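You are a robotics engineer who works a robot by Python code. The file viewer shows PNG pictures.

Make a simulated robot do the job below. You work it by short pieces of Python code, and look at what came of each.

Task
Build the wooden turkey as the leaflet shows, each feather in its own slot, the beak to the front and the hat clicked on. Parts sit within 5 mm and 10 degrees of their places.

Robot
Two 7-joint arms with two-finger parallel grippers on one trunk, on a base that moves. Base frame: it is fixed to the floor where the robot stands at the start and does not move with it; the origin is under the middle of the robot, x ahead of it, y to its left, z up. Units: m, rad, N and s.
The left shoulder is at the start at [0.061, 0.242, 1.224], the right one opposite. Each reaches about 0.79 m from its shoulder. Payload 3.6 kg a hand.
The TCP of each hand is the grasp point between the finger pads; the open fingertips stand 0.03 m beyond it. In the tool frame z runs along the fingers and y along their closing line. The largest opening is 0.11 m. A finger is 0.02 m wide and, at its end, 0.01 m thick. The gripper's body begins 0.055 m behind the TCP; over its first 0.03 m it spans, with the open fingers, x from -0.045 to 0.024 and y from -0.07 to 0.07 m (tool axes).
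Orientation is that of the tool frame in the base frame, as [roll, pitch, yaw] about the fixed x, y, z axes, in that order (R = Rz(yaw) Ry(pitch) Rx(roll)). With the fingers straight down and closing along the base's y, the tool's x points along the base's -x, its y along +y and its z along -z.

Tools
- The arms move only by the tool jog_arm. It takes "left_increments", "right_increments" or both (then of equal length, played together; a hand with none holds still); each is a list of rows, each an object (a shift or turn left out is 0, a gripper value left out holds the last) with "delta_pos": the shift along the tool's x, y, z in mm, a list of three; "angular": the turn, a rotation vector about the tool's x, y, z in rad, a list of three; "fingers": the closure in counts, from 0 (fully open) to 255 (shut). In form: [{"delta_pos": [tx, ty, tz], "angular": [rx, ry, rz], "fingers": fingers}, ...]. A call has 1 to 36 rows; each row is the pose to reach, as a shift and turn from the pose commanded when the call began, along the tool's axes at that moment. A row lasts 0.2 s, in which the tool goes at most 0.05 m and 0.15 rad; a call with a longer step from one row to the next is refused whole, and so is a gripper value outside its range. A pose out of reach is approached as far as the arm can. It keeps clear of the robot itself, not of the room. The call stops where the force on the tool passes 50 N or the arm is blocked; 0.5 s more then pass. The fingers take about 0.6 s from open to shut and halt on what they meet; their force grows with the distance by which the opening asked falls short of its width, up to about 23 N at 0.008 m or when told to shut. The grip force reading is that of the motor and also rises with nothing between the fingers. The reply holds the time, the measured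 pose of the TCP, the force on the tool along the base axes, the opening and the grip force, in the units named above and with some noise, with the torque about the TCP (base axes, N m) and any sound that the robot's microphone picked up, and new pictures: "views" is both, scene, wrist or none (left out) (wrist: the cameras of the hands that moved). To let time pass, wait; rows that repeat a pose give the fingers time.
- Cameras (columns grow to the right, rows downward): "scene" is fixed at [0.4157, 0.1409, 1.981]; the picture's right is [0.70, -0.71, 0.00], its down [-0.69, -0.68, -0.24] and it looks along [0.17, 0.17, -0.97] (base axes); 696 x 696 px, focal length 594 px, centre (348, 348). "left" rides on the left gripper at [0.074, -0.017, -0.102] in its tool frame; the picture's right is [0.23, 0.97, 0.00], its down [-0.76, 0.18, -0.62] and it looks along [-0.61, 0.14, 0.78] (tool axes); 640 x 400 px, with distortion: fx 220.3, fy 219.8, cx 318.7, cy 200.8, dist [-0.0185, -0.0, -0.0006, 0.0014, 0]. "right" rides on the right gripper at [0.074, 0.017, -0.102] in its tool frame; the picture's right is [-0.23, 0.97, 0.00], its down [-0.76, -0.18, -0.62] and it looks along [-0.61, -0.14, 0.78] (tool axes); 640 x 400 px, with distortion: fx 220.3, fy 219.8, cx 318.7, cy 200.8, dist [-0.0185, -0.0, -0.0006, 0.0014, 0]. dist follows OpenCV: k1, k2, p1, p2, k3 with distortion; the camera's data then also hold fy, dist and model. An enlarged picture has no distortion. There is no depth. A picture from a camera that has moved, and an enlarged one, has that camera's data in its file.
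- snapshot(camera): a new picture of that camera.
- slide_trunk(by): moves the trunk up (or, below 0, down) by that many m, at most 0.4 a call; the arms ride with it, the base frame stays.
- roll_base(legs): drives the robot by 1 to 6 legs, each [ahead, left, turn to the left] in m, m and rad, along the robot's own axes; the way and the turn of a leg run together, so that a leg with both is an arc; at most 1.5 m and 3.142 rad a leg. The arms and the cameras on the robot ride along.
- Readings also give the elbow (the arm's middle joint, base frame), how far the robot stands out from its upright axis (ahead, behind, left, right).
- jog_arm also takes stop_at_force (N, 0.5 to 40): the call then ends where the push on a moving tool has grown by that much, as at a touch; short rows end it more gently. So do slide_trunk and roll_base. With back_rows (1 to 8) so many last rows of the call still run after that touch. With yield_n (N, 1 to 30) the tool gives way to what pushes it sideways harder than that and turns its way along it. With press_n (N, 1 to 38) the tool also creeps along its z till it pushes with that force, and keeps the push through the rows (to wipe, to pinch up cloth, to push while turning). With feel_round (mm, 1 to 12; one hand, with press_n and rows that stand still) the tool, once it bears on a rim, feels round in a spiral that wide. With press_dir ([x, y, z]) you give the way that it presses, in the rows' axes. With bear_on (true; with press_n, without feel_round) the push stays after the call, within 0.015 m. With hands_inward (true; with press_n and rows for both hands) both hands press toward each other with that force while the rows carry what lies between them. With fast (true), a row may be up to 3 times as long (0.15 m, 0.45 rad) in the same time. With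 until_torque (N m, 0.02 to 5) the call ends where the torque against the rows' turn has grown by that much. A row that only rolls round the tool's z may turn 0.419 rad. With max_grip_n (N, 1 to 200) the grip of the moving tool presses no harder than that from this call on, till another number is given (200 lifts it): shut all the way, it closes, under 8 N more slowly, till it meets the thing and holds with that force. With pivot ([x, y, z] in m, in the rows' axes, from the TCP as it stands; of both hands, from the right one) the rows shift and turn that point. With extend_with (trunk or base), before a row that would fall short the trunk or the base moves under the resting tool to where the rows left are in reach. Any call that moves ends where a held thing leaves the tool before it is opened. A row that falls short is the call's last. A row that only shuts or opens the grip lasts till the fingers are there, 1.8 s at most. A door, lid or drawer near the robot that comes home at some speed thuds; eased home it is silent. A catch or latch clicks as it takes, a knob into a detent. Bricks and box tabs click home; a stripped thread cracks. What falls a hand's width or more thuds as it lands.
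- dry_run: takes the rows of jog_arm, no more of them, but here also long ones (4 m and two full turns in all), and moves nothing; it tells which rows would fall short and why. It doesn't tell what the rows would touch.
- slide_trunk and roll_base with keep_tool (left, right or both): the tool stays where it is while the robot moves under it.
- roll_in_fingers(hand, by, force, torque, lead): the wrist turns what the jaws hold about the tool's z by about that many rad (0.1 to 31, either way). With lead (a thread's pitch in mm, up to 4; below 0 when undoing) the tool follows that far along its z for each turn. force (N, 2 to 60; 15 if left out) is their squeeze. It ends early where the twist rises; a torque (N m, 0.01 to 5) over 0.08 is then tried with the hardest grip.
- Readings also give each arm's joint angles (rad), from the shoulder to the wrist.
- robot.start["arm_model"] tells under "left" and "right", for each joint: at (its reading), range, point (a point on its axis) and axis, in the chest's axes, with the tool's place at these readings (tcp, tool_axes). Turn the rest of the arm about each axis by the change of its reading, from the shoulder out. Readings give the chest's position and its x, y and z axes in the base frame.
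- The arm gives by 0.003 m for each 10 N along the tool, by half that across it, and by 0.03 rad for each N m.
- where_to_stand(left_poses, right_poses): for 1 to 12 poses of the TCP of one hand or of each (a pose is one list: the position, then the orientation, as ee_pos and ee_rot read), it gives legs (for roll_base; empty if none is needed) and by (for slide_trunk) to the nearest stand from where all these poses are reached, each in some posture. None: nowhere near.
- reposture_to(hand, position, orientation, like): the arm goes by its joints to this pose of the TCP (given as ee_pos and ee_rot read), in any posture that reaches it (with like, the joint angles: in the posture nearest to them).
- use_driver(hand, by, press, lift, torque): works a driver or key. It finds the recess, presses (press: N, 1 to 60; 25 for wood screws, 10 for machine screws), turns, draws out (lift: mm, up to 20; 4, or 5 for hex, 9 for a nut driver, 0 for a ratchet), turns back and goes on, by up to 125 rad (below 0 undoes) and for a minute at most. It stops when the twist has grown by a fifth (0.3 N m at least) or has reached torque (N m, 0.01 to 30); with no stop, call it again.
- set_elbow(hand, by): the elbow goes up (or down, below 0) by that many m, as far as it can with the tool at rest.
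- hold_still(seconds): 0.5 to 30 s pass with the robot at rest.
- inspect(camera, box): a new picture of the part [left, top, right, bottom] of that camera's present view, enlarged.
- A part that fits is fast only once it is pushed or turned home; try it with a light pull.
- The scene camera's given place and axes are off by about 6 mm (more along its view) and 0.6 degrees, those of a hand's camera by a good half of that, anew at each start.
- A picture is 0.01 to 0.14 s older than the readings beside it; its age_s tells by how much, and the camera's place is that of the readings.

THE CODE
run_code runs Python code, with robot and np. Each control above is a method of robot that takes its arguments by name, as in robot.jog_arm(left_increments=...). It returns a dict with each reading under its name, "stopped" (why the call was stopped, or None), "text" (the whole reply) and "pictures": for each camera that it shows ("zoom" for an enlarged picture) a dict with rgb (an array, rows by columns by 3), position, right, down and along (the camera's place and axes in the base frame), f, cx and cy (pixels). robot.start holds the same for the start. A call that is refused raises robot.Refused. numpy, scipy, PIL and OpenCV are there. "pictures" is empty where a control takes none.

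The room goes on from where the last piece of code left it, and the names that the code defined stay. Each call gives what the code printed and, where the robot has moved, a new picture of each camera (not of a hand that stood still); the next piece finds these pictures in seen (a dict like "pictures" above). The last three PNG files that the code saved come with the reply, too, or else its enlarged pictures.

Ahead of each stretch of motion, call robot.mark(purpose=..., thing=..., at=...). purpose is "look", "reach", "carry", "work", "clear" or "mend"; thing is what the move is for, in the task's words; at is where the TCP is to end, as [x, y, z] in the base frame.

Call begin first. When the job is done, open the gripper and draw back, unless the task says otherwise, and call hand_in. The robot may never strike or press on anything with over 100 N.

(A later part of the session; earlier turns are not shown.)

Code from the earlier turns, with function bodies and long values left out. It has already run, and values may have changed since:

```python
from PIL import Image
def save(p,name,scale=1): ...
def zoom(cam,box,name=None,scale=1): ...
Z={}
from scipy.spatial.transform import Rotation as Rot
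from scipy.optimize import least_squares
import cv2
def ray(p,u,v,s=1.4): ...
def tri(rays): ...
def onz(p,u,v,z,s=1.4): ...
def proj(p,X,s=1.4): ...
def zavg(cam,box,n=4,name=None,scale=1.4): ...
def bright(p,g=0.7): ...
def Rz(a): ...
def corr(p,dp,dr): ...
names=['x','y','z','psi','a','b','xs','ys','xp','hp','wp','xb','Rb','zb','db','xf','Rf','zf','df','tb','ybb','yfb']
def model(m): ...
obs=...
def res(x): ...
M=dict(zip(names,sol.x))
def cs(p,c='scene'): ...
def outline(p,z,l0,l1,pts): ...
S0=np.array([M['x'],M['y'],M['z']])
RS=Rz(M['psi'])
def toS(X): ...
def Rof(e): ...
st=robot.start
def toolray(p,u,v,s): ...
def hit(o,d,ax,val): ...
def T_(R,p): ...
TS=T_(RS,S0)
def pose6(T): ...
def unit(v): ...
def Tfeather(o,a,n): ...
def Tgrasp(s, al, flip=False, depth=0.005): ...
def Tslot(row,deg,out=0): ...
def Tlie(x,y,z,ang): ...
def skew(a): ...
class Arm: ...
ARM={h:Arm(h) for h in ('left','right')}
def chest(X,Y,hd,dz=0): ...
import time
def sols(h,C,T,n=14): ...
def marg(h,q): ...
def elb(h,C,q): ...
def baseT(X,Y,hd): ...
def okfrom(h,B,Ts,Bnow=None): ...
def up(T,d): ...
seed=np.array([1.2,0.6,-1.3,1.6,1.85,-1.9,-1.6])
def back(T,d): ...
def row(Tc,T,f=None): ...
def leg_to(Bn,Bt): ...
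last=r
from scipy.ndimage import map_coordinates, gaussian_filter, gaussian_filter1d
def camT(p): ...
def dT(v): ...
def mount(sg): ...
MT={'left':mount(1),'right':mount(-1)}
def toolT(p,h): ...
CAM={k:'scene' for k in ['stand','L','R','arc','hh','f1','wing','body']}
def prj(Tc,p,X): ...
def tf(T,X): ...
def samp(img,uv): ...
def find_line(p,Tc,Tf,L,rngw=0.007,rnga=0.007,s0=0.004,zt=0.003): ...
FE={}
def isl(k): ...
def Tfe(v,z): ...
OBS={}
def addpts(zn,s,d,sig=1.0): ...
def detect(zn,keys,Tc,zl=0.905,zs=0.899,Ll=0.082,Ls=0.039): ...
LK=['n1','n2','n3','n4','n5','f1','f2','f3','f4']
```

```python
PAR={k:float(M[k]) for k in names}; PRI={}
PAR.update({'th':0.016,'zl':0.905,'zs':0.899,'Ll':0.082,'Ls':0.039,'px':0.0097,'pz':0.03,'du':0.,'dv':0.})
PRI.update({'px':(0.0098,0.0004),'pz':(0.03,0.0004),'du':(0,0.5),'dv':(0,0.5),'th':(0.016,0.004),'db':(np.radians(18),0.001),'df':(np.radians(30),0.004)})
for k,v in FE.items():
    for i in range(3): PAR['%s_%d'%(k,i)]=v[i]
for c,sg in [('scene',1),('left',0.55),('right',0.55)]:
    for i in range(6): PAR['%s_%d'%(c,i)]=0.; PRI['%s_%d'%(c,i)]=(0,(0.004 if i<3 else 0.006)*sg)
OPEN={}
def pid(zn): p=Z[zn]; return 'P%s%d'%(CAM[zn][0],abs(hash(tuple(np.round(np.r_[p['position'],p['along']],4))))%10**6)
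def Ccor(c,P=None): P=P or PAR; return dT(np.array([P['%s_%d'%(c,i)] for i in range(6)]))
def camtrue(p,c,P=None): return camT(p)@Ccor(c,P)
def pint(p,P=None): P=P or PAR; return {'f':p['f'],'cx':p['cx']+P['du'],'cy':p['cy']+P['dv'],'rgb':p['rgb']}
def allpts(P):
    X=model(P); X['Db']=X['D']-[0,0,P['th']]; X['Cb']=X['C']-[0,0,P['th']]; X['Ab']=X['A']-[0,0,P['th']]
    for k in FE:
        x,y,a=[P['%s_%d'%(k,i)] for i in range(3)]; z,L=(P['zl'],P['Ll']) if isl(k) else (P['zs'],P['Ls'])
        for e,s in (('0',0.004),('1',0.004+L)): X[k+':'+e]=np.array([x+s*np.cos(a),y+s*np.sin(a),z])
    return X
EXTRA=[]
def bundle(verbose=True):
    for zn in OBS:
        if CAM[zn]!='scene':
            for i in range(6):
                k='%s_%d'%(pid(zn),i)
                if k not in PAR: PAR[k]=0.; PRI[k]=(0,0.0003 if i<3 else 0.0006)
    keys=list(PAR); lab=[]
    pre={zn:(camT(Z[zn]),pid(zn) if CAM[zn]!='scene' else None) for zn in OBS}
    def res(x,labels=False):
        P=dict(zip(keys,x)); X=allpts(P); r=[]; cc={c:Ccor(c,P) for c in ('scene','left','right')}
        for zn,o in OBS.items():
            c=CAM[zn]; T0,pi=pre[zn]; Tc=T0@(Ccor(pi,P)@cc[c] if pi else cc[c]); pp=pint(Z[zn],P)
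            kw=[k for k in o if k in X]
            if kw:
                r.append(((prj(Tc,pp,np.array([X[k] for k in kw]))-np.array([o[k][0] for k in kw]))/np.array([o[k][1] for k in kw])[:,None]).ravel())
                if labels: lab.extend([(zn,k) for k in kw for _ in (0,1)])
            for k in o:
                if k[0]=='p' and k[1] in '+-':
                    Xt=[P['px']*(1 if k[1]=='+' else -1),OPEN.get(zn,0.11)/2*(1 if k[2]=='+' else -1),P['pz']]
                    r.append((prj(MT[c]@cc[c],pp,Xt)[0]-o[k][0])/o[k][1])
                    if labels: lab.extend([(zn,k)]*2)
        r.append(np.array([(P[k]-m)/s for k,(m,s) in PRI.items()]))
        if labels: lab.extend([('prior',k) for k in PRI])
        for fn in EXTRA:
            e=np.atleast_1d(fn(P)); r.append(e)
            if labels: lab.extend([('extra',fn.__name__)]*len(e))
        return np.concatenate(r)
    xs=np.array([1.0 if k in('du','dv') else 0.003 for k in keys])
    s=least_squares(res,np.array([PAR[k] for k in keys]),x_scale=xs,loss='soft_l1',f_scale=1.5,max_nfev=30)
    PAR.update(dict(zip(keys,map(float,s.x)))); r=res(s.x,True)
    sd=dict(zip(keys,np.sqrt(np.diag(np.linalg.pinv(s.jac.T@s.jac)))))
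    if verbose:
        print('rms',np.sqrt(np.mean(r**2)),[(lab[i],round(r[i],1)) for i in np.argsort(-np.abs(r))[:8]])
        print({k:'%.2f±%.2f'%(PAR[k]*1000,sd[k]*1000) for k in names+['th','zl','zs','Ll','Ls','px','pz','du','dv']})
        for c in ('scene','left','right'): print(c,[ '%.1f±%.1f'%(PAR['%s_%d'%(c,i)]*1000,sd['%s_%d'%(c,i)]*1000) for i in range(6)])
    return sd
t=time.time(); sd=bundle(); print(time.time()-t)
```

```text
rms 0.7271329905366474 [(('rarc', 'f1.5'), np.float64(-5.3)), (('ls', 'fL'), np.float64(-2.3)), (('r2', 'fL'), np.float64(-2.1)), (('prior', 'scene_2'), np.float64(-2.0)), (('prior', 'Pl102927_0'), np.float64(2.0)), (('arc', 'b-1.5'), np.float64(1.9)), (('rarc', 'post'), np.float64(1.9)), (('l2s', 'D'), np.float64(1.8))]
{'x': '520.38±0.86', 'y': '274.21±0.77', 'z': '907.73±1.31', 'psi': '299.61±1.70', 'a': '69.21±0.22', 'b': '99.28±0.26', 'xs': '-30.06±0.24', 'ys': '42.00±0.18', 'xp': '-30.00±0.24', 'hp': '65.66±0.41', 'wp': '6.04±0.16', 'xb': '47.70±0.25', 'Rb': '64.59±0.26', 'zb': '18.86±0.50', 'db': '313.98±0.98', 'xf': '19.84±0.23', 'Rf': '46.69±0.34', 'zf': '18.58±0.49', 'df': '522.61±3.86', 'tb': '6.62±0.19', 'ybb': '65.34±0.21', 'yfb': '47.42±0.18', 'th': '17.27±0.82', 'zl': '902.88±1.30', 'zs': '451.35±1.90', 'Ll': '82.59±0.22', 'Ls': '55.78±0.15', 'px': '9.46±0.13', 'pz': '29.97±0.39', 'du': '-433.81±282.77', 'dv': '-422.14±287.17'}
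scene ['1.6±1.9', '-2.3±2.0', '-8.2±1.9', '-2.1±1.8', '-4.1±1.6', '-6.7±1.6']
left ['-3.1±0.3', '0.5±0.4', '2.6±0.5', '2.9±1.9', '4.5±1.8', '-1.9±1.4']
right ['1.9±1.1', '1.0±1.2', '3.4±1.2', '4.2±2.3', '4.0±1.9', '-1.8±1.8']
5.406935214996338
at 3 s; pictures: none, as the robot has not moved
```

```python
del OBS['rarc']['f1.5']
def zs_prior(P): return (P['zs']-(P['z']-P['th']+0.006))/0.0005
EXTRA[:]=[zs_prior]; PAR['zs']=0.897; PAR['Ls']=0.039
for k,v in FE.items():
    for i in range(3): PAR['%s_%d'%(k,i)]=v[i]
PRI['du']=(-0.5,0.1);PRI['dv']=(-0.5,0.1); PRI['th']=(0.018,0.001)
sd=bundle()
def sync():
    global TS,S0,RS,M
    M={k:PAR[k] for k in names}; S0=np.array([M['x'],M['y'],M['z']]); RS=Rz(M['psi']); TS=T_(RS,S0)
sync()
def TF(k): return Tfe([PAR['%s_%d'%(k,i)] for i in range(3)],PAR['zl'] if isl(k) else PAR['zs'])
def back_(zn,u,v,z,s):
    p=Z[zn]; Tc=camtrue(p,CAM[zn]); q=pint(p); u=(u+0.5)/s-0.5; v=(v+0.5)/s-0.5
    d=Tc[:3,:3]@np.array([(u-q['cx'])/q['f'],(v-q['cy'])/q['f'],1]); return Tc[:3,3]+d*(z-Tc[2,3])/d[2]
for k in FE: print(k,toS(TF(k)[:3,3])*1000,np.degrees(PAR[k+'_2']-M['psi']).round(1))
for uv in [(135,164),(118,189),(374,288),(359,312),(703,462),(689,484)]: print('rail',toS(back_('f1',*uv,PAR['zl']-0.006,1.4))*1000)
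for uv in [(690,283),(685,294),(968,428),(963,437)]: print('rail far',toS(back_('L',*uv,PAR['zl']-0.006,1.4))*1000)
def chestnow(r): return T_(np.array(r['chest axes']).T,r['chest position'])
C=chestnow(last)
GF=Tgrasp(0.090,0,True,depth=0.005)
Th=up(TF('n1')@GF,0.075)
for sdq in (seed,np.array([0.9,0.7,-1.0,1.8,1.85,-1.9,-1.6])):
    q,e=ARM['left'].ik(np.linalg.inv(C)@Th,sdq); print(q,e,elb('left',C,q))
```

```text
rms 0.6620825569376594 [(('ls', 'fL'), np.float64(-2.2)), (('r2', 'fL'), np.float64(-2.1)), (('prior', 'scene_2'), np.float64(-2.1)), (('prior', 'Pl102927_0'), np.float64(1.9)), (('l2s', 'D'), np.float64(1.9)), (('arc', 'b-1.5'), np.float64(1.9)), (('l2s', 'C'), np.float64(-1.7)), (('ls', 'fL'), np.float64(-1.7))]
{'x': '520.48±0.85', 'y': '274.19±0.77', 'z': '907.80±1.31', 'psi': '299.66±1.68', 'a': '69.23±0.22', 'b': '99.26±0.26', 'xs': '-30.08±0.23', 'ys': '42.01±0.18', 'xp': '-30.02±0.23', 'hp': '65.59±0.41', 'wp': '6.06±0.16', 'xb': '47.68±0.25', 'Rb': '64.60±0.26', 'zb': '18.81±0.50', 'db': '313.97±0.98', 'xf': '19.79±0.22', 'Rf': '46.77±0.36', 'zf': '18.45±0.49', 'df': '522.63±3.96', 'tb': '6.60±0.19', 'ybb': '65.35±0.21', 'yfb': '47.42±0.18', 'th': '17.61±0.66', 'zl': '902.88±1.28', 'zs': '896.19±1.52', 'Ll': '82.62±0.22', 'Ls': '39.66±0.14', 'px': '9.46±0.13', 'pz': '29.97±0.39', 'du': '-508.06±95.54', 'dv': '-504.89±95.64'}
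scene ['1.5±1.9', '-1.9±1.9', '-8.4±1.9', '-1.7±1.8', '-4.0±1.6', '-6.7±1.6']
left ['-3.1±0.3', '0.5±0.4', '2.5±0.5', '2.8±1.9', '4.5±1.8', '-1.9±1.4']
right ['1.8±1.1', '1.1±1.2', '3.5±1.1', '4.4±2.2', '4.0±1.9', '-1.5±1.8']
n1 [-53.7466 146.8924  -7.919 ] 0.0
n2 [-52.1581 210.7946  -7.919 ] 0.1
n3 [-50.9325 265.0676  -7.919 ] 0.1
n4 [-49.3069 330.633   -7.919 ] 0.1
n5 [-51.6412 391.6435  -7.919 ] 0.1
f1 [115.0566 206.2944  -7.919 ] 0.1
f2 [120.2264 276.151   -7.919 ] 0.1
f3 [117.3729 338.3266  -7.919 ] 0.1
f4 [115.1746 394.1122  -7.919 ] 0.1
c1 [205.47    43.3383 -14.6098] -92.6
c2 [ 165.0787 -251.4762  -14.6098] -110.6
c3 [ 232.285  -381.2141  -14.6098] 25.7
g2 [ 151.5654 -380.1506  -14.6098] 62.3
g1 [ 197.502  -147.4545  -14.6098] -174.4
rail [ 22.7893 247.5375 -10.919 ]
rail [ 16.8601 247.9018 -10.919 ]
rail [ 22.9018 193.5751 -10.919 ]
rail [ 17.3593 193.7491 -10.919 ]
rail [ 22.4828 119.8954 -10.919 ]
rail [ 17.4168 120.1631 -10.919 ]
rail far [192.9969 256.7101 -10.919 ]
rail far [187.6658 256.1175 -10.919 ]
rail far [190.7384 121.5112 -10.919 ]
rail far [186.2579 121.4778 -10.919 ]
[ 1.3882  1.0001 -1.3054  1.9209  2.0908 -2.0061 -1.0698] 8.751246121944517e-06 [-0.0393  0.426   0.2673]
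[ 1.223   0.9642 -1.0914  1.921   2.112  -2.1641 -0.999 ] 1.1916904542344297e-05 [-0.0438  0.4219  0.2395]
at 3 s; pictures: none, as the robot has not moved
```

```python
Th=up(TF('n1')@GF,0.09)
qh,e=ARM['left'].ik(np.linalg.inv(C)@Th,np.array([1.2,0.9,-1.1,1.9,2.0,-2.0,-1.1])); print(qh,e)
q0=np.array(last['left_joint angles'])
for a in np.linspace(0,1,11):
    T,ps=ARM['left'].fk(q0+(qh-q0)*a); T=C@T
    print(round(a,1),toS(T[:3,3]),toS(tf(T,[0.09,0,-0.1])[0]),RS.T@T[:3,2],elb('left',C,q0+(qh-q0)*a))
```

```text
[ 1.3226  0.9829 -1.1722  1.9254  2.1547 -2.1384 -0.9995] 1.1712382854971163e-05
0.0 [-0.0581  0.3316  0.3058] [-0.1366  0.3755  0.4058] [-0.      0.0008 -1.    ] [-0.2817  0.5075  0.5487]
0.1 [-0.0459  0.3492  0.2879] [-0.1128  0.4138  0.3851] [-0.0161 -0.0637 -0.9979] [-0.268   0.54    0.5118]
0.2 [-0.0338  0.3588  0.264 ] [-0.0849  0.4414  0.3571] [-0.039  -0.1166 -0.9924] [-0.2502  0.5635  0.4718]
0.3 [-0.0216  0.3592  0.2364] [-0.0527  0.4558  0.3247] [-0.0665 -0.1556 -0.9856] [-0.2284  0.5775  0.4305]
0.4 [-0.0096  0.3501  0.2075] [-0.0173  0.4552  0.2912] [-0.0955 -0.1787 -0.9793] [-0.2032  0.5814  0.3902]
0.5 [0.0019 0.3318 0.1796] [0.0198 0.4384 0.2597] [-0.1215 -0.1845 -0.9753] [-0.1754  0.5755  0.3528]
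0.6 [0.0124 0.3053 0.1546] [0.0561 0.4054 0.2332] [-0.1389 -0.1725 -0.9752] [-0.146   0.5601  0.32  ]
0.7 [0.0214 0.272  0.134 ] [0.0883 0.357  0.2139] [-0.1414 -0.1441 -0.9794] [-0.1163  0.536   0.2932]
0.8 [0.0286 0.2334 0.1189] [0.113  0.2955 0.2033] [-0.1225 -0.1022 -0.9872] [-0.0877  0.5043  0.2736]
0.9 [0.0336 0.1913 0.1098] [0.1265 0.2241 0.2014] [-0.0767 -0.0519 -0.9957] [-0.0619  0.4663  0.2617]
1.0 [0.0363 0.147  0.1071] [0.1263 0.147  0.2071] [ 0. -0. -1.] [-0.0401  0.4234  0.2575]
at 3 s; pictures: none, as the robot has not moved
```

```python
def show(r,h):
    print('t',r['time'],'stop',r['stopped'],'pos',r[h+'_ee_pos'],'F',r[h+'_contact_force'],'Tq',r[h+'_torque'],'open',r[h+'_opening'],'grip',r[h+'_grip_force'],'q',r[h+'_joint angles'])
    ex=[l for l in r['text'].split('\n') if not l.startswith(('time','left_','right_','trunk travel','robot x','stands out','chest'))]
    if ex: print('   ',ex)
def mark(purpose,thing,T): robot.mark(purpose=purpose,thing=thing,at=[round(float(x),4) for x in T[:3,3]])
def meas(h): return toolT(robot.snapshot(camera=h)['pictures'][h],h)
def diff(Ta,Tb):
    D=np.linalg.inv(Ta)@Tb; return np.r_[D[:3,3]*1000,Rot.from_matrix(D[:3,:3]).as_rotvec()*1000].round(1)
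mark('reach','long red feather',Th)
p6=pose6(Th)
r=robot.reposture_to(hand='left',position=p6[:3],orientation=p6[3:],like=[float(x) for x in qh]); show(r,'left'); last=r
Tm=meas('left'); print(diff(Th,Tm)); print(r['chest position'],r['chest axes'])
Z['l3']=zavg('left',[150,20,480,240]); save(bright(Z['l3']),'l3.png',2)
```

```text
t 5.8 stop None pos [0.5122, 0.4261, 1.0137] F [-0.3, 0.8, -1.3] Tq [-0.02, -0.03, 0.03] open 0.1099 grip 0.0 q [1.34, 0.988, -1.19, 1.93, 2.155, -2.124, -1.002]
[ 1.2 -0.3  1.3 -1.7 -2.4  2.2]
[0.0552, 0.2349, 1.2251] [[0.9711, -0.2087, -0.1159], [0.2101, 0.9777, -0.0002], [0.1133, -0.0241, 0.9933]]
at 6 s; pictures: scene, left, l3.png
```

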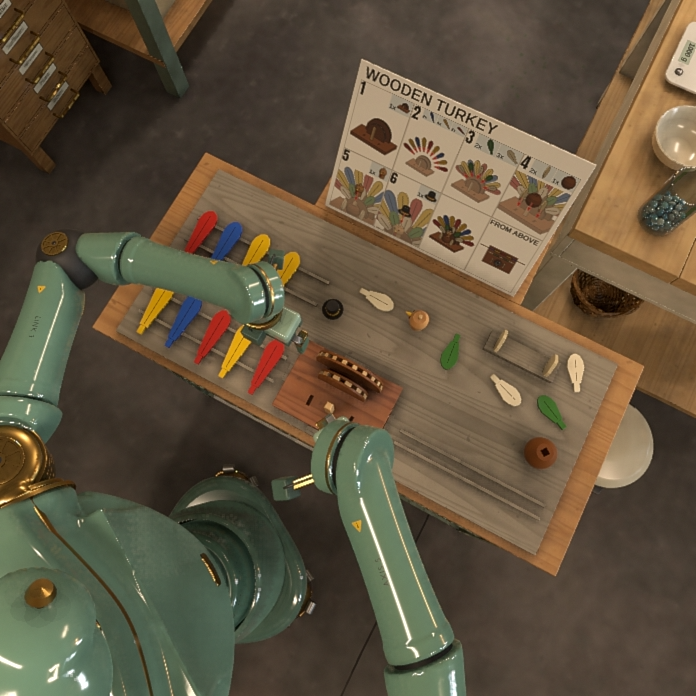

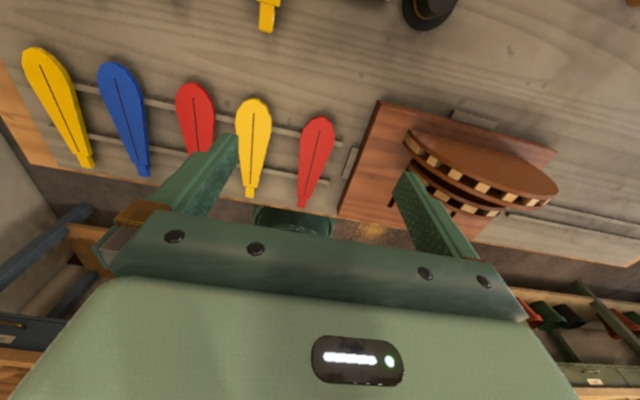

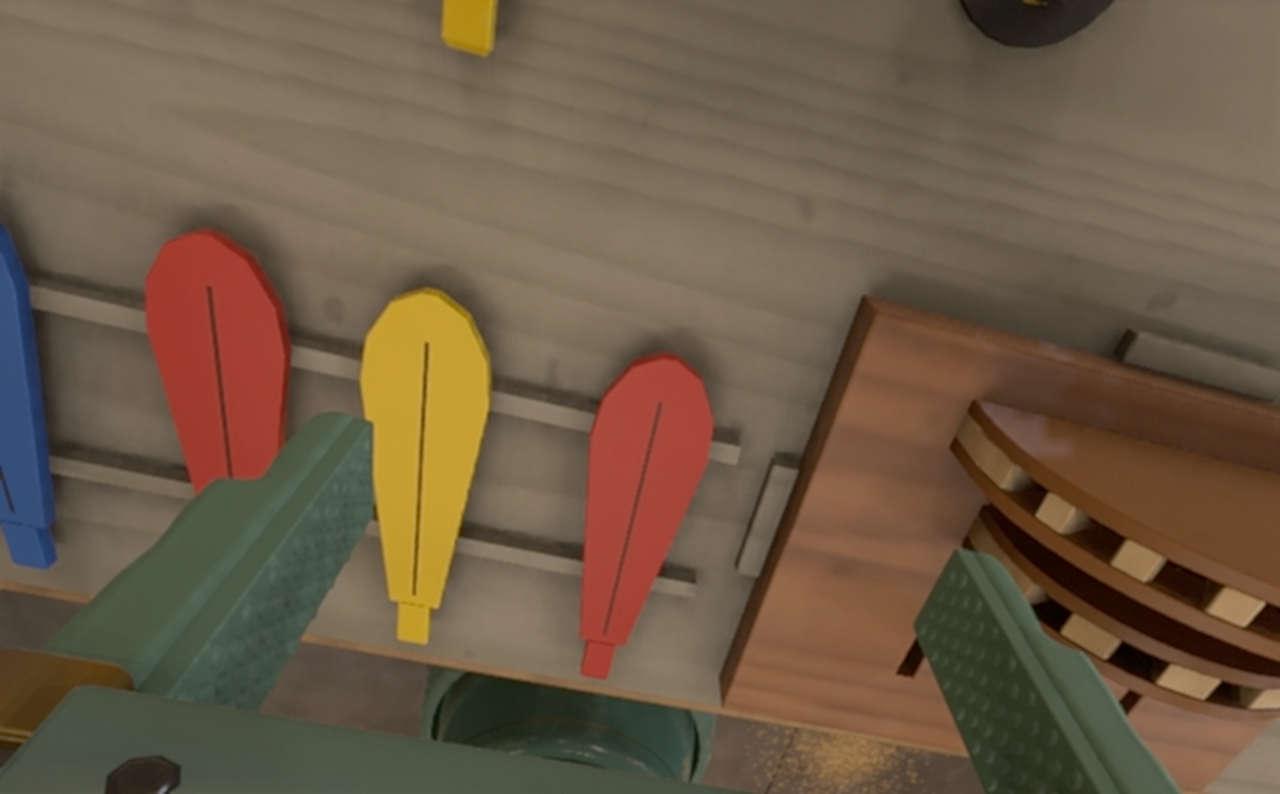

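```python
Z['l3a']=zavg('left',[395,115,565,225]); save(bright(Z['l3a']),'l3a.png',2)
Z['l3b']=zavg('left',[395,120,495,190]); save(bright(Z['l3b']),'l3b.png',2)
Z['l3f']=zavg('left',[10,30,260,190]); Z['l3g']=zavg('left',[215,90,395,215]); save(bright(Z['l3g']),'l3g.png',2)
CAM.update({k:'left' for k in ['l3','l3a','l3b','l3f','l3g']})
for k,v in FE.items(): FE[k]=[PAR['%s_%d'%(k,i)] for i in range(3)]
def det2(zn,keys):
    p=Z[zn]
    for k in keys:
        a,b,_=find_line(pint(p),camtrue(p,CAM[zn]),TF(k),PAR['Ll'] if isl(k) else PAR['Ls'],rngw=0.006,rnga=0.005)
        pr=prj(camtrue(p,CAM[zn]),pint(p),[allpts(PAR)[k+':0'],allpts(PAR)[k+':1']])
        for i,(e,uv) in enumerate((('0',a),('1',b))):
            if uv is not None: OBS.setdefault(zn,{})[k+':'+e]=(uv,0.5); print(zn,k,e,np.round(uv-pr[i],1),end=' | ')
    print()
det2('l3',['n1','n2']); det2('l3f',['n4','n5']); det2('l3g',['n1','n2'])
```

```text
l3 n1 0 [0.2 0.3] | l3 n1 1 [0.3 1. ] | l3 n2 0 [0.5 0.4] | l3 n2 1 [0.8 1.1] | 
l3f n4 0 [1.6 0.4] | l3f n4 1 [2.9 1.4] | l3f n5 0 [2.5 0.2] | l3f n5 1 [4.1 1.3] | 
l3g n1 0 [0.1 0.9] | l3g n1 1 [0.6 1.3] | l3g n2 0 [0.6 0.8] | l3g n2 1 [1.4 1.5] |
at 6 s; pictures: l3a.png, l3b.png, l3g.png
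```

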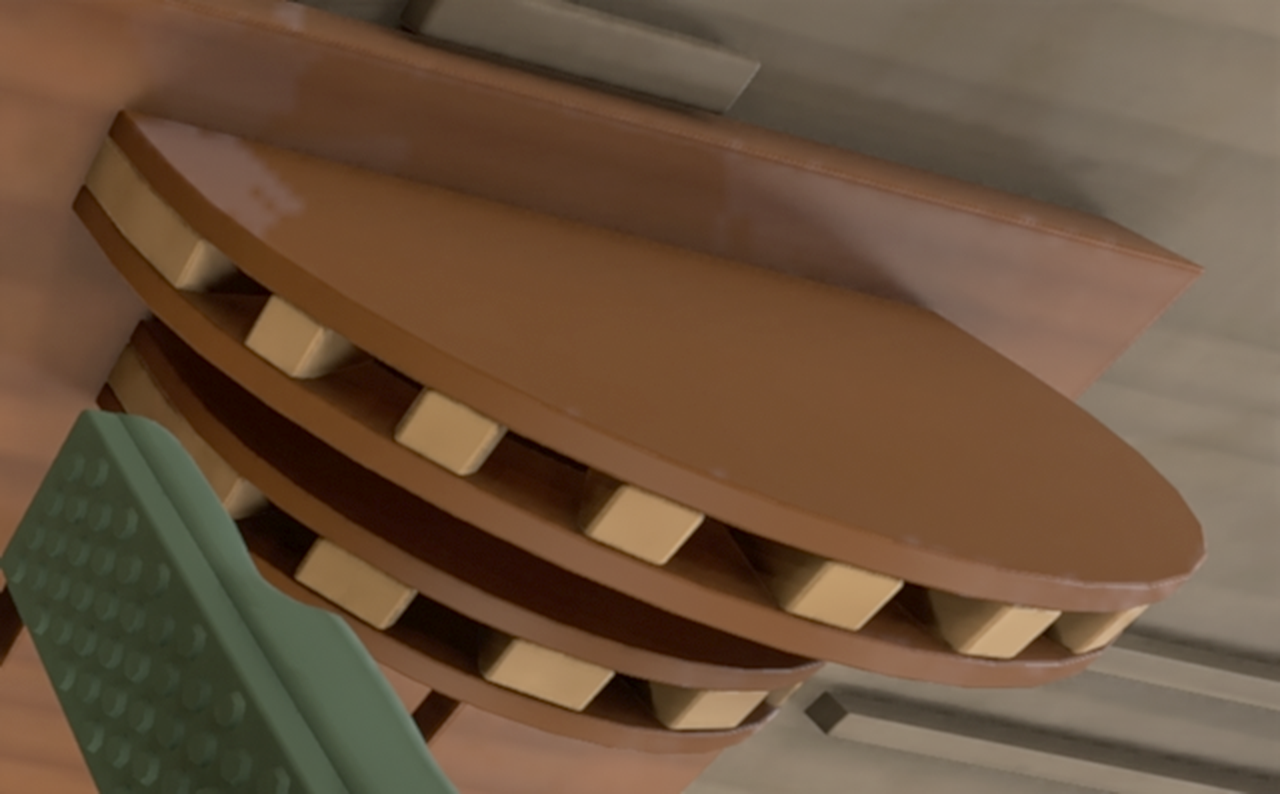

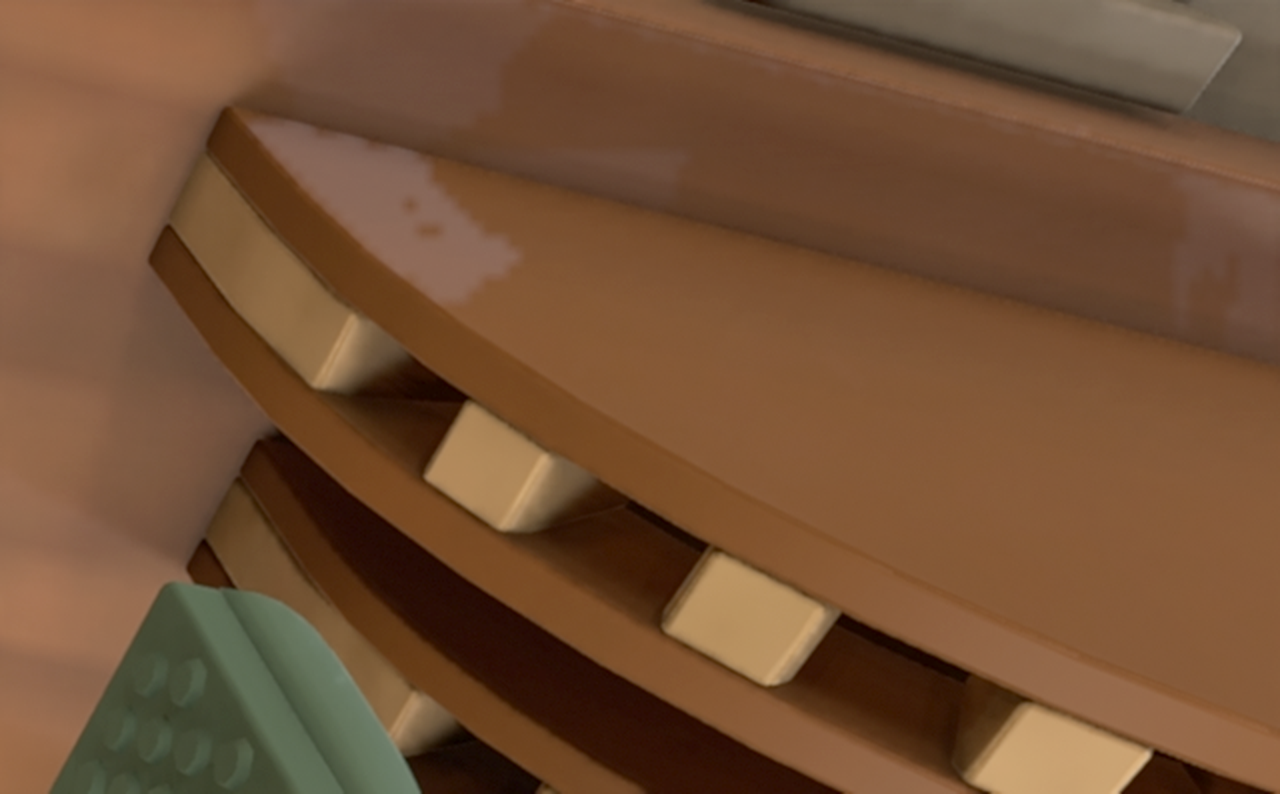

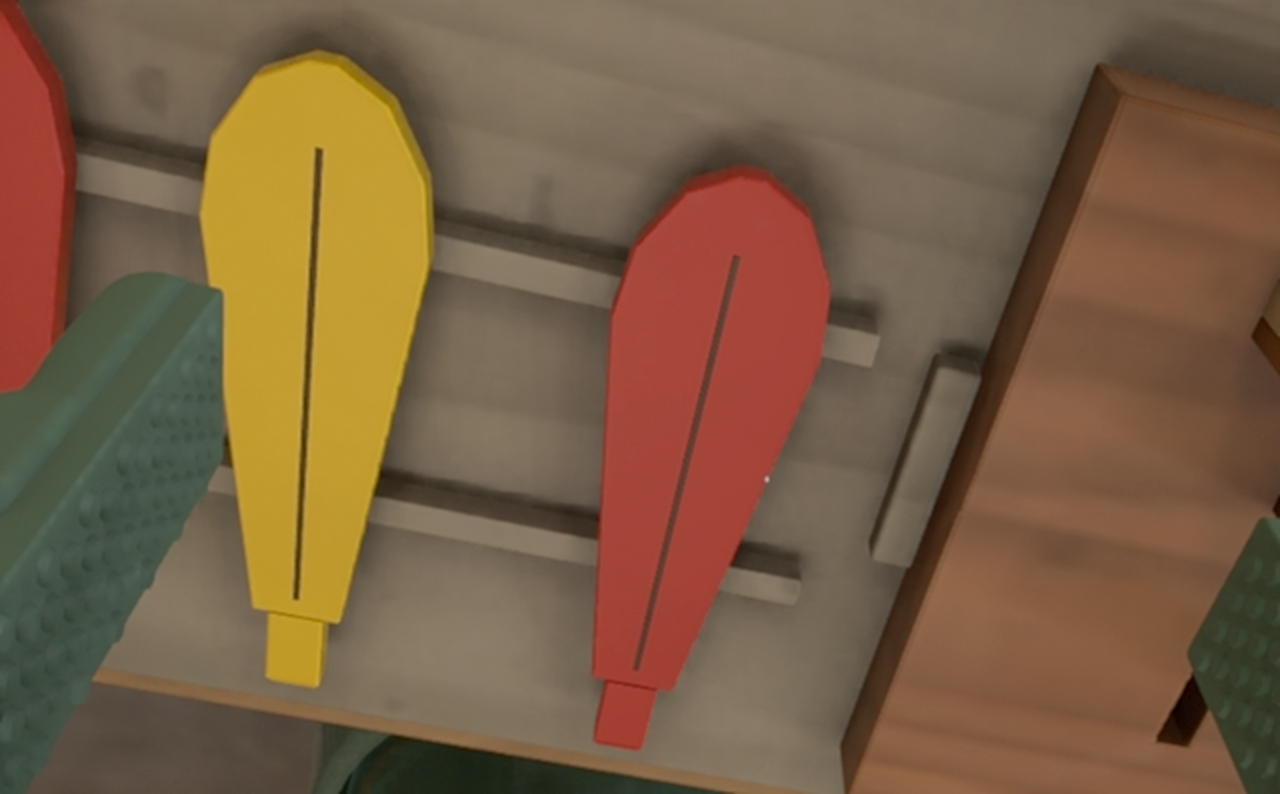

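```python
addpts('l3a',2,{'b3.5':(286,335),'b2.5':(448,431),'b1.5':(644,524),'b0.5':(842,595),'b-0.5':(1011,632),'f1.5':(356,584),'f0.5':(550,673),'f-0.5':(719,708),'bL':(74,205),'B':(1203,269)},1.2)
addpts('l3b',2,{'b3.5':(487,465),'b2.5':(746,618),'bL':(149,260),'fL':(187,570)},2)
addpts('l3g',2,{'A':(1120,93),'Ab':(1100,64)},1.5); addpts('l3',2,{'D':(724,707)},1)
sd=bundle(); sync()
def rayS(zn,u,v,s):
    p=Z[zn]; Tc=np.linalg.inv(TS)@camtrue(p,CAM[zn]); q=pint(p); u=(u+0.5)/s-0.5; v=(v+0.5)/s-0.5
    return Tc[:3,3],Tc[:3,:3]@np.array([(u-q['cx'])/q['f'],(v-q['cy'])/q['f'],1])
def oncyl(zn,u,v,s,R,zc):
    o,d=rayS(zn,u,v,s); oo=o[1:]-[0,zc]; dd=d[1:]; a=dd@dd;b=oo@dd;c=oo@oo-R*R; t=(-b-np.sqrt(b*b-a*c))/a; X=o+t*d
    return round(X[0]*1000,2),round(np.degrees(np.arctan2(X[1],X[2]-zc)),2)
for uv in [(353,312),(312,387),(470,400),(425,476),(548,452),(505,531),(711,547),(662,626),(839,612),(775,686),(1025,702)]: print(uv,oncyl('l3b',*uv,2,M['Rb'],M['zb']))
for uv in [(325,537),(417,591),(385,629),(296,578),(519,635),(615,672),(579,711),(485,675),(705,688),(670,727)]: print(uv,oncyl('l3a',*uv,2,M['Rf'],M['zf']))
Ti=np.linalg.inv(TF('n2'))
for uv in [(252,606),(342,622),(269,613),(329,622),(265,678),(319,686),(199,213),(429,258),(212,142),(427,178),(254,79),(390,101),(315,57),(337,60)]: print(uv,(tf(Ti,back_('l3g',*uv,PAR['zl'],2))[0]*1000).round(1))
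```

```text
rms 0.6465481510096405 [(('ls', 'fL'), np.float64(-2.4)), (('r2', 'fL'), np.float64(-2.2)), (('prior', 'scene_2'), np.float64(-2.1)), (('arc', 'b-1.5'), np.float64(2.1)), (('l2s', 'D'), np.float64(1.8)), (('prior', 'Pl102927_0'), np.float64(1.8)), (('r2', 'C'), np.float64(1.8)), (('r2', 'B'), np.float64(1.8))]
{'x': '520.20±0.39', 'y': '273.88±0.39', 'z': '907.20±0.67', 'psi': '299.58±1.55', 'a': '69.34±0.15', 'b': '99.31±0.19', 'xs': '-30.17±0.21', 'ys': '42.02±0.16', 'xp': '-30.07±0.19', 'hp': '65.62±0.36', 'wp': '6.05±0.16', 'xb': '47.74±0.16', 'Rb': '64.70±0.20', 'zb': '18.45±0.30', 'db': '314.26±0.93', 'xf': '19.81±0.16', 'Rf': '46.77±0.35', 'zf': '18.35±0.43', 'df': '522.17±3.98', 'tb': '6.77±0.13', 'ybb': '65.36±0.16', 'yfb': '47.45±0.15', 'th': '17.50±0.62', 'zl': '902.31±0.67', 'zs': '895.70±1.01', 'Ll': '82.67±0.13', 'Ls': '39.67±0.12', 'px': '9.46±0.13', 'pz': '29.97±0.39', 'du': '-492.06±92.98', 'dv': '-500.41±94.20'}
scene ['2.0±1.5', '-2.2±1.5', '-8.6±1.5', '-2.5±1.4', '-4.4±1.4', '-6.3±1.4']
left ['-3.0±0.2', '0.7±0.3', '2.5±0.4', '4.4±1.1', '4.1±1.1', '-2.0±1.2']
right ['1.3±0.9', '0.7±1.0', '3.8±0.9', '4.9±2.1', '4.0±1.8', '-1.2±1.7']
(353, 312) (np.float64(50.68), np.float64(78.74))
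(312, 387) (np.float64(44.3), np.float64(78.67))
(470, 400) (np.float64(50.78), np.float64(66.63))
(425, 476) (np.float64(44.49), np.float64(66.57))
(548, 452) (np.float64(50.75), np.float64(60.2))
(505, 531) (np.float64(44.52), np.float64(59.8))
(711, 547) (np.float64(50.76), np.float64(48.9))
(662, 626) (np.float64(44.54), np.float64(48.6))
(839, 612) (np.float64(50.82), np.float64(41.15))
(775, 686) (np.float64(44.58), np.float64(41.52))
(1025, 702) (np.float64(50.56), np.float64(30.52))
(325, 537) (np.float64(22.97), np.float64(52.12))
(417, 591) (np.float64(22.86), np.float64(37.18))
(385, 629) (np.float64(16.51), np.float64(37.5))
(296, 578) (np.float64(16.28), np.float64(52.15))
(519, 635) (np.float64(23.16), np.float64(22.3))
(615, 672) (np.float64(22.59), np.float64(7.34))
(579, 711) (np.float64(16.08), np.float64(7.44))
(485, 675) (np.float64(16.6), np.float64(22.36))
(705, 688) (np.float64(22.82), np.float64(-8.06))
(670, 727) (np.float64(16.25), np.float64(-8.5))
(252, 606) [0.6 7.8 3. ]
(342, 622) [ 0.7 -8.6  3. ]
(269, 613) [-0.3  4.7  3. ]
(329, 622) [ 0.1 -6.3  3. ]
(265, 678) [-16.   5.   3.]
(319, 686) [-15.6  -5.2   3. ]
(199, 213) [72.7 17.1  3. ]
(429, 258) [ 73.7 -17.6   3. ]
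(212, 142) [83.9 15.3  3. ]
(427, 178) [ 85.9 -16.1   3. ]
(254, 79) [94.2  9.4  3. ]
(390, 101) [95.7 -9.8  3. ]
(315, 57) [99.2  1.   3. ]
(337, 60) [99.6 -2.   3. ]
at 6 s; pictures: none, as the robot has not moved
```

```python
from scipy.spatial.transform import Slerp
def cnt(w): return int(round(255*(1-w/0.11)))
def curve(Ts,blend=0.04,n=40):
    """dense poses through waypoints, corners rounded"""
    def lerp(A,B,a):
        rv=Rot.from_matrix(A[:3,:3].T@B[:3,:3]).as_rotvec(); return T_(A[:3,:3]@Rot.from_rotvec(rv*a).as_matrix(),A[:3,3]*(1-a)+B[:3,3]*a)
    def dist(A,B): return max(np.linalg.norm(A[:3,3]-B[:3,3]),np.linalg.norm(Rot.from_matrix(A[:3,:3].T@B[:3,:3]).as_rotvec())/3,1e-9)
    out=[Ts[0]]; cur=Ts[0]
    for i in range(1,len(Ts)):
        if i==len(Ts)-1:
            out+=[lerp(cur,Ts[i],a) for a in np.linspace(0,1,n)[1:]]; break
        b=blend[i-1] if np.iterable(blend) else blend
        A=lerp(Ts[i],Ts[i-1],min(0.5,b/dist(Ts[i],Ts[i-1]))); Bq=lerp(Ts[i],Ts[i+1],min(0.5,b/dist(Ts[i],Ts[i+1])))
        out+=[lerp(cur,A,a) for a in np.linspace(0,1,n)[1:]]
        out+=[lerp(lerp(A,Ts[i],a),lerp(Ts[i],Bq,a),a) for a in np.linspace(0,1,n)[1:]]; cur=Bq
    return out,lerp
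def plan(Ts,v=0.045,w=0.14,blend=0.04,ein=(0.35,0.7),eout=(0.2,0.45,0.75),N=None):
    """poses, one per row; v,w per row at most; ease in and out"""
    D,lerp=curve(Ts,blend)
    ds=[max(np.linalg.norm(a[:3,3]-b[:3,3])/v,np.linalg.norm(cv2.Rodrigues(a[:3,:3].T@b[:3,:3])[0])/w) for a,b in zip(D[:-1],D[1:])]
    s=np.r_[0,np.cumsum(ds)]
    def prof(n): return np.array([min([1.0]+([ein[i]] if i<len(ein) else [])+([eout[n-1-i]] if n-1-i<len(eout) else [])) for i in range(n)])
    n=1
    while prof(n).sum()<s[-1]: n+=1
    if N: n=max(n,N)
    u=np.cumsum(prof(n)); u=u/u[-1]*s[-1]; out=[]
    for x in u:
        i=min(np.searchsorted(s,x),len(s)-1); i=max(i,1); out.append(lerp(D[i-1],D[i],np.clip((x-s[i-1])/max(s[i]-s[i-1],1e-12),0,1)))
    return out
def rows_of(T0,poses,fing=None):
    rs=[row(T0,T) for T in poses]
    for i,f in (fing or {}).items(): rs[i]['fingers']=int(f)
    return rs
def jog(h,T0,poses,fing=None,**kw):
    global last
    r=robot.jog_arm(**{h+'_increments':rows_of(T0,poses,fing)},**kw); last=r; show(r,h); return r
def dry(h,T0,poses):
    r=robot.dry_run(**{h+'_increments':rows_of(T0,poses)}); print('dry',len(poses),r['text']); return 'every row is in reach' in r['text']
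Tg=TF('n1')@GF
T0=meas('left'); P=plan([T0,Tg],v=0.03)
print(len(P),[round(toS(T[:3,3])[2],3) for T in P])
mark('reach','long red feather',Tg)
r=jog('left',T0,P,{0:cnt(0.05)})
Tm=meas('left'); print(diff(Tg,Tm))
Z['l4']=zavg('left',[200,100,450,255]); save(bright(Z['l4']),'l4.png',2)
```

```text
6 [np.float64(0.097), np.float64(0.079), np.float64(0.053), np.float64(0.034), np.float64(0.022), np.float64(0.017)]
t 8.0 stop None pos [0.5098, 0.4243, 0.9257] F [-0.1, 0.3, -0.7] Tq [-0.01, 0.0, -0.01] open 0.0499 grip 0.1 q [1.112, 0.951, -1.176, 1.874, 1.866, -1.93, -1.152]
    ["left joints allow a turn about the tool's z of: [1.92, -4.189]"]
[-0.4  0.2 -1.4 -0.2 -2.7  2.1]
at 8 s; pictures: scene, left, l4.png
```

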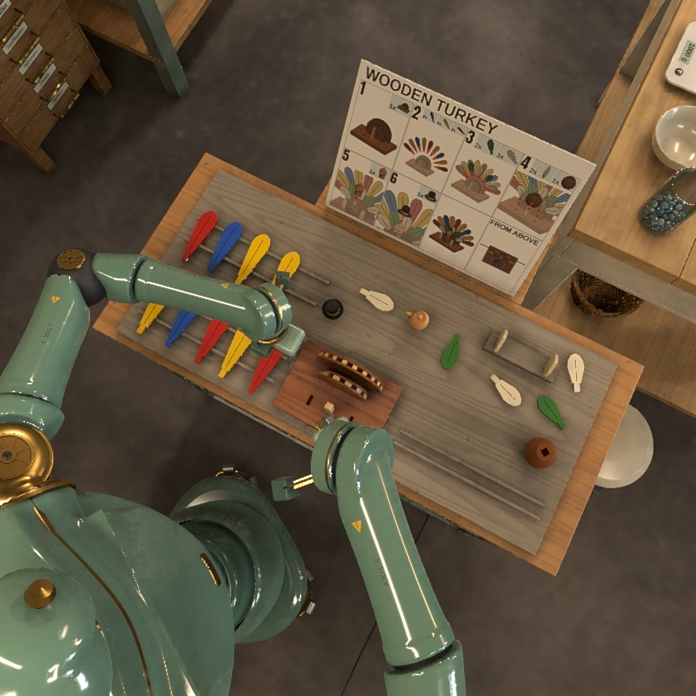

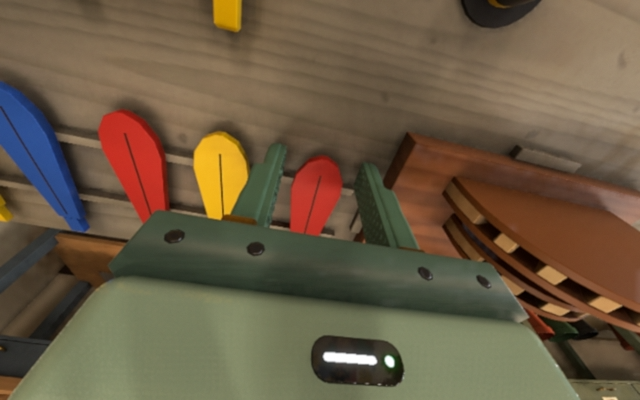

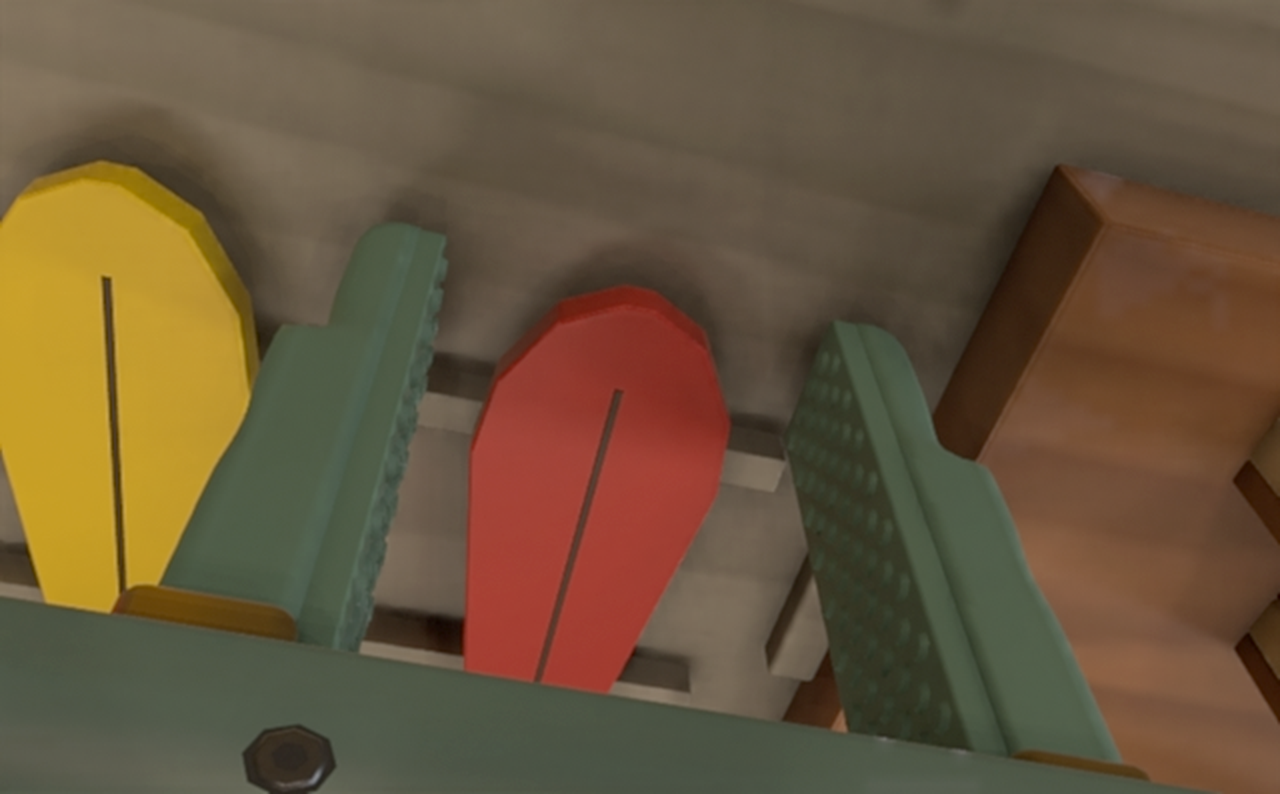

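```python
from scipy.spatial import ConvexHull
SH={'l':{'v':np.array([[0,8],[72.8,17.6],[84.8,16],[94.6,10],[99.6,1.8]])/1000,'t':0.006,'tl':0.016,'tw':0.0052,'tt':0.0058},
    's':{'v':np.array([[0,8.1],[30.2,15.8],[42.6,13.8],[52,8.3],[55.5,2]])/1000,'t':0.006,'tl':0.0165,'tw':0.0052,'tt':0.0058}}
def solids(sh):
    v=sh['v']; bl=np.array([[a,s*b,z*sh['t']/2] for a,b in v for s in(1,-1) for z in(1,-1)])
    te=np.array([[a,s*sh['tw'],z*sh['tt']/2] for a in(0,-sh['tl']) for s in(1,-1) for z in(1,-1)]); return [bl,te]
def inpoly(poly,uv,m=0):
    h=ConvexHull(poly); return (uv@h.equations[:,:2].T+h.equations[:,2]).max(1)<m
def box(x,y,z): return np.array([[a,b,c] for a in x for b in y for c in z],float)
def handmask(h,p,opening):
    Tc=MT[h]@Ccor(h); w=opening/2
    bs=[box((-.0105,.0105),(s*(w-0.0005),s*(w+.011)),(0.004,.0305)) for s in(1,-1)]+[box((-.0105,.0105),(s*(w-0.0005),s*(w+.016)),(-.05,.004)) for s in(1,-1)]+[box((-.016,.016),(s*(w-0.001),s*(w+.02)),(-.06,-.044)) for s in(1,-1)]+[box((-.02,.0275),(-.057,.057),(-.062,-.054))]
    return [prj(Tc,pint(p),b) for b in bs]
def edge_pts(img,uv,nrm,k,minc=0.05):
    t=np.arange(-k-4,k+4.01,0.25); tan=np.c_[-nrm[:,1],nrm[:,0]]
    C=np.mean([samp(img,uv[:,None,:]+t[None,:,None]*nrm[:,None,:]+o*tan[:,None,:]) for o in(-1,0,1)],0)
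    out=np.full(len(uv),np.nan)
    for i in range(len(uv)):
        c=C[i]
        if not np.isfinite(c).all(): continue
        ch=c/(c.sum(1,keepdims=True)+12); d=np.linalg.norm(ch[12:]-ch[:-12],axis=1)+0.03*np.abs(np.log((c[12:].sum(1)+12)/(c[:-12].sum(1)+12))); tt=t[6:-6]
        d2=d*(np.abs(tt)<=k)*(1-0.25*(tt/k)**2); j=d2.argmax()
        if d[j]<minc: continue
        j+=6
        for it in range(2):
            j=int(np.clip(j,11,len(t)-12)); ci=c[j-11:j-7].mean(0); co=c[j+8:j+12].mean(0); e=ci-co
            fr=np.clip((c[j-8:j+9]-co)@e/(e@e+1e-6),-0.1,1.1); x=t[j-8]-0.125+0.25*fr.sum(); j=int(round((x-t[0])/0.25))
        out[i]=x
    return out
def sil_obs(view,T,sh,k,parts=(0,1),step=4):
    """view: dict p,Tc,masks,(sel). returns list of (A,B,uv)"""
    p=pint(view['p']); Tc=view['Tc']; S=solids(sh); UV=[prj(Tc,p,tf(T,s)) for s in S]; res=[]
    for pi in parts:
        uv=UV[pi]; hv=ConvexHull(uv).vertices; cen=uv.mean(0)
        for a,b in zip(hv,np.roll(hv,-1)):
            L=np.linalg.norm(uv[b]-uv[a])
            if L<7: continue
            al=np.linspace(3/L,1-3/L,max(2,int(L/step))); q=uv[a]+al[:,None]*(uv[b]-uv[a]); n=np.array([uv[b][1]-uv[a][1],uv[a][0]-uv[b][0]])/L
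            if n@(uv[a]-cen)<0: n=-n
            ok=~inpoly(UV[1-pi],q,3)
            for m in view.get('masks',[]): ok&=~inpoly(m,q,3)
            if 'sel' in view: X=S[pi][a]+al[:,None]*(S[pi][b]-S[pi][a]); ok&=view['sel'](X)
            q=q[ok]
            if not len(q): continue
            x=edge_pts(p['rgb'],q,np.tile(n,(len(q),1)),k,view.get('minc',0.05))
            res+=[(pi,a,b,qq+xx*n,np.sign(n@np.array([uv[b][1]-uv[a][1],uv[a][0]-uv[b][0]]))) for qq,xx in zip(q,x) if np.isfinite(xx)]
    return res
def sil_res(view,T,sh,ob):
    if not ob: return np.zeros(0)
    p=pint(view['p']); UV=[prj(view['Tc'],p,tf(T,s)) for s in solids(sh)]
    A=np.array([UV[o[0]][o[1]] for o in ob]);Bq=np.array([UV[o[0]][o[2]] for o in ob]);Q=np.array([o[3] for o in ob]);sg=np.array([o[4] for o in ob])
    d=Bq-A; return sg*((Q-A)[:,0]*d[:,1]-(Q-A)[:,1]*d[:,0])/np.linalg.norm(d,axis=1)
def line_obs(view,T,kind):
    L=PAR['Ll'] if kind=='l' else PAR['Ls']; p=dict(pint(view['p']))
    if view.get('masks'):
        img=p['rgb'].astype(float)
        mk=np.zeros(img.shape[:2],np.uint8)
        for m in view['masks']: cv2.fillConvexPoly(mk,np.round(m[ConvexHull(m).vertices]).astype(np.int32),1)
        img[cv2.dilate(mk,np.ones((5,5),np.uint8))>0]=np.nan; p['rgb']=img
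    return find_line(p,view['Tc'],T,L,rngw=0.005,rnga=0.004)
def line_res(view,T,kind,lo):
    L=PAR['Ll'] if kind=='l' else PAR['Ls']; e=prj(view['Tc'],pint(view['p']),tf(T,[[0.004,0,0.003],[0.004+L,0,0.003]])); r=[]
    if lo[2] is None: return np.zeros(0)
    d=unit(e[1]-e[0]); n=np.array([-d[1],d[0]])
    r+=list((lo[2]-e[0])@n/0.12)
    for i in(0,1):
        if lo[i] is not None: r.append((lo[i]-e[i])@d/0.3)
    return np.array(r)
def fit_feather(views,T0,kind,sig=(3,3,2,0.01,0.03,0.05),piv=0.08,ks=(8,4,2.5),verbose=True,sh=None):
    sh=sh or SH[kind]; Pv=T_(np.eye(3),[piv,0,0]); Pi=np.linalg.inv(Pv); sg=np.array(sig)*[1e-3,1e-3,1e-3,1,1,1]; x=np.zeros(6)
    Tx=lambda x:T0@Pv@dT(x)@Pi
    for k in ks:
        ob=[sil_obs(v,Tx(x),sh,k,v.get('parts',(0,1))) for v in views]; lo=[line_obs(v,Tx(x),kind) if v.get('line') else None for v in views]
        def res(x):
            T=Tx(x); return np.concatenate([sil_res(v,T,sh,o)/v.get('sig',1.0) for v,o in zip(views,ob)]+[line_res(v,T,kind,l) for v,l in zip(views,lo) if l is not None]+[x/sg])
        s=least_squares(res,x,x_scale=[1e-3]*3+[1e-2]*3,loss='soft_l1',f_scale=0.7); x=s.x
    sd=np.sqrt(np.diag(np.linalg.inv(s.jac.T@s.jac)))
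    if verbose: print('fit d(mm,mrad)',(x*1000).round(2),'sd',(sd*1000).round(2),'n',[len(o) for o in ob],'mad',[round(float(np.median(np.abs(sil_res(v,Tx(x),sh,o)))),2) if o else None for v,o in zip(views,ob)])
    for v,o,l in zip(views,ob,lo): v['ob']=o; v['lo']=l
    return Tx(x)
def overlay(view,T,kind,name,scale=2,extra=None):
    p=pint(view['p']); im=np.array(Image.fromarray(bright(view['p'])['rgb']).resize((int(p['rgb'].shape[1]*scale),int(p['rgb'].shape[0]*scale)),Image.LANCZOS)); f=lambda uv:np.round(((np.array(uv)+0.5)*scale-0.5)*16).astype(np.int32)
    if T is not None:
        for s in solids(SH[kind]):
            uv=prj(view['Tc'],p,tf(T,s)); cv2.polylines(im,[f(uv[ConvexHull(uv).vertices])],True,(0,255,255),1,cv2.LINE_AA,4)
    for o in view.get('ob',[]): cv2.circle(im,tuple(map(int,f(o[3]))),16,(255,255,255),-1,cv2.LINE_AA,4)
    for X in (extra or []): cv2.polylines(im,[f(prj(view['Tc'],p,X))],False,(0,255,0),1,cv2.LINE_AA,4)
    Image.fromarray(im).save(name)
def V(p,c,opening=None,**kw):
    v={'p':p,'Tc':camtrue(p,c)}; v.update(kw)
    if opening is not None: v['masks']=handmask(c,p,opening)
    return v
CAM['l4']='left'; OPEN['l4']=0.0499
# shape calibration on the lying feathers
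vs=[(V(Z['l4'],'left',0.05,line=True),'n1'),(V(Z['l3g'],'left',0.11,line=True),'n1'),(V(Z['l3g'],'left',0.11,line=True),'n2'),(V(Z['f1'],'scene',line=True),'n1'),(V(Z['f1'],'scene',line=True),'n2'),(V(Z['l3f'],'left',0.11,line=True),'n4')]
Ts=[fit_feather([v],TF(k),'l',sig=(2,2,0.5,0.001,0.001,0.02)) for v,k in vs]
def shp(x): return {'v':np.r_[[[0,x[0]]],x[1:9].reshape(4,2)],'t':x[9],'tl':x[10],'tw':x[11],'tt':x[9]-0.0002}
x0=np.r_[0.008,SH['l']['v'][1:].ravel(),0.006,0.016,0.0052]
def res(x):
    sh=shp(x); r=[(x[:12]-x0)/0.001]
    for i,(v,k) in enumerate(vs):
        d=x[12+3*i:15+3*i]; T=TF(k)@dT(np.r_[d[0],d[1],0,0,0,d[2]]); r+=[sil_res(v,T,sh,v['ob']),line_res(v,T,'l',v['lo'])]
    return np.concatenate(r)
s=least_squares(res,np.r_[x0,np.zeros(3*len(vs))],x_scale=1e-3,loss='soft_l1',f_scale=0.7); print(s.x*1000,np.median(np.abs(s.fun)))
SH['l']=shp(s.x)
Tb=fit_feather([vs[0][0]],TF('n1'),'l'); overlay(vs[0][0],Tb,'l','ov.png')
```

```text
fit d(mm,mrad) [-2.03 -0.44 -2.12 -0.07  0.08  1.25] sd [0.16 0.05 0.27 1.   1.01 1.45] n [98] mad [0.21]
fit d(mm,mrad) [-1.63 -0.4  -2.42 -0.06  0.89 -2.1 ] sd [0.17 0.07 0.37 1.   1.96 1.08] n [160] mad [0.21]
fit d(mm,mrad) [-1.53  0.51 -2.92  0.06  0.95 -0.84] sd [0.15 0.1  0.45 1.   2.14 0.82] n [149] mad [0.4]
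fit d(mm,mrad) [  1.75   3.37 -14.72   0.09  -0.1    0.44] sd [0.15 0.25 1.1  1.01 1.01 0.61] n [231] mad [0.49]
fit d(mm,mrad) [  1.13   3.13 -11.05  -0.29  -0.2    0.37] sd [0.22 0.41 1.44 1.12 1.06 0.88] n [229] mad [0.56]
fit d(mm,mrad) [-1.54  2.12 -3.08 -2.94  0.69  0.73] sd [0.2  0.43 0.55 6.5  1.62 1.9 ] n [157] mad [0.33]
[ 7.7941 72.4086 17.27   84.4396 15.6234 94.6567  9.3966 98.6287  2.0132  5.6911 16.0718  4.9626 -0.3239 -0.2159  1.1447 -0.1567 -0.0236 -1.9814  0.0076
  0.0026 -1.2413  0.0865  0.0318  0.4022 -0.0158 -0.0479  0.481   0.0871 -0.1941 -0.8598] 0.1556467508155316
fit d(mm,mrad) [-0.29 -0.12  0.1  -8.29  3.91  0.69] sd [ 0.23  0.07  0.35 10.85 11.1   2.28] n [95] mad [0.18]
at 8 s; pictures: ov.png
```

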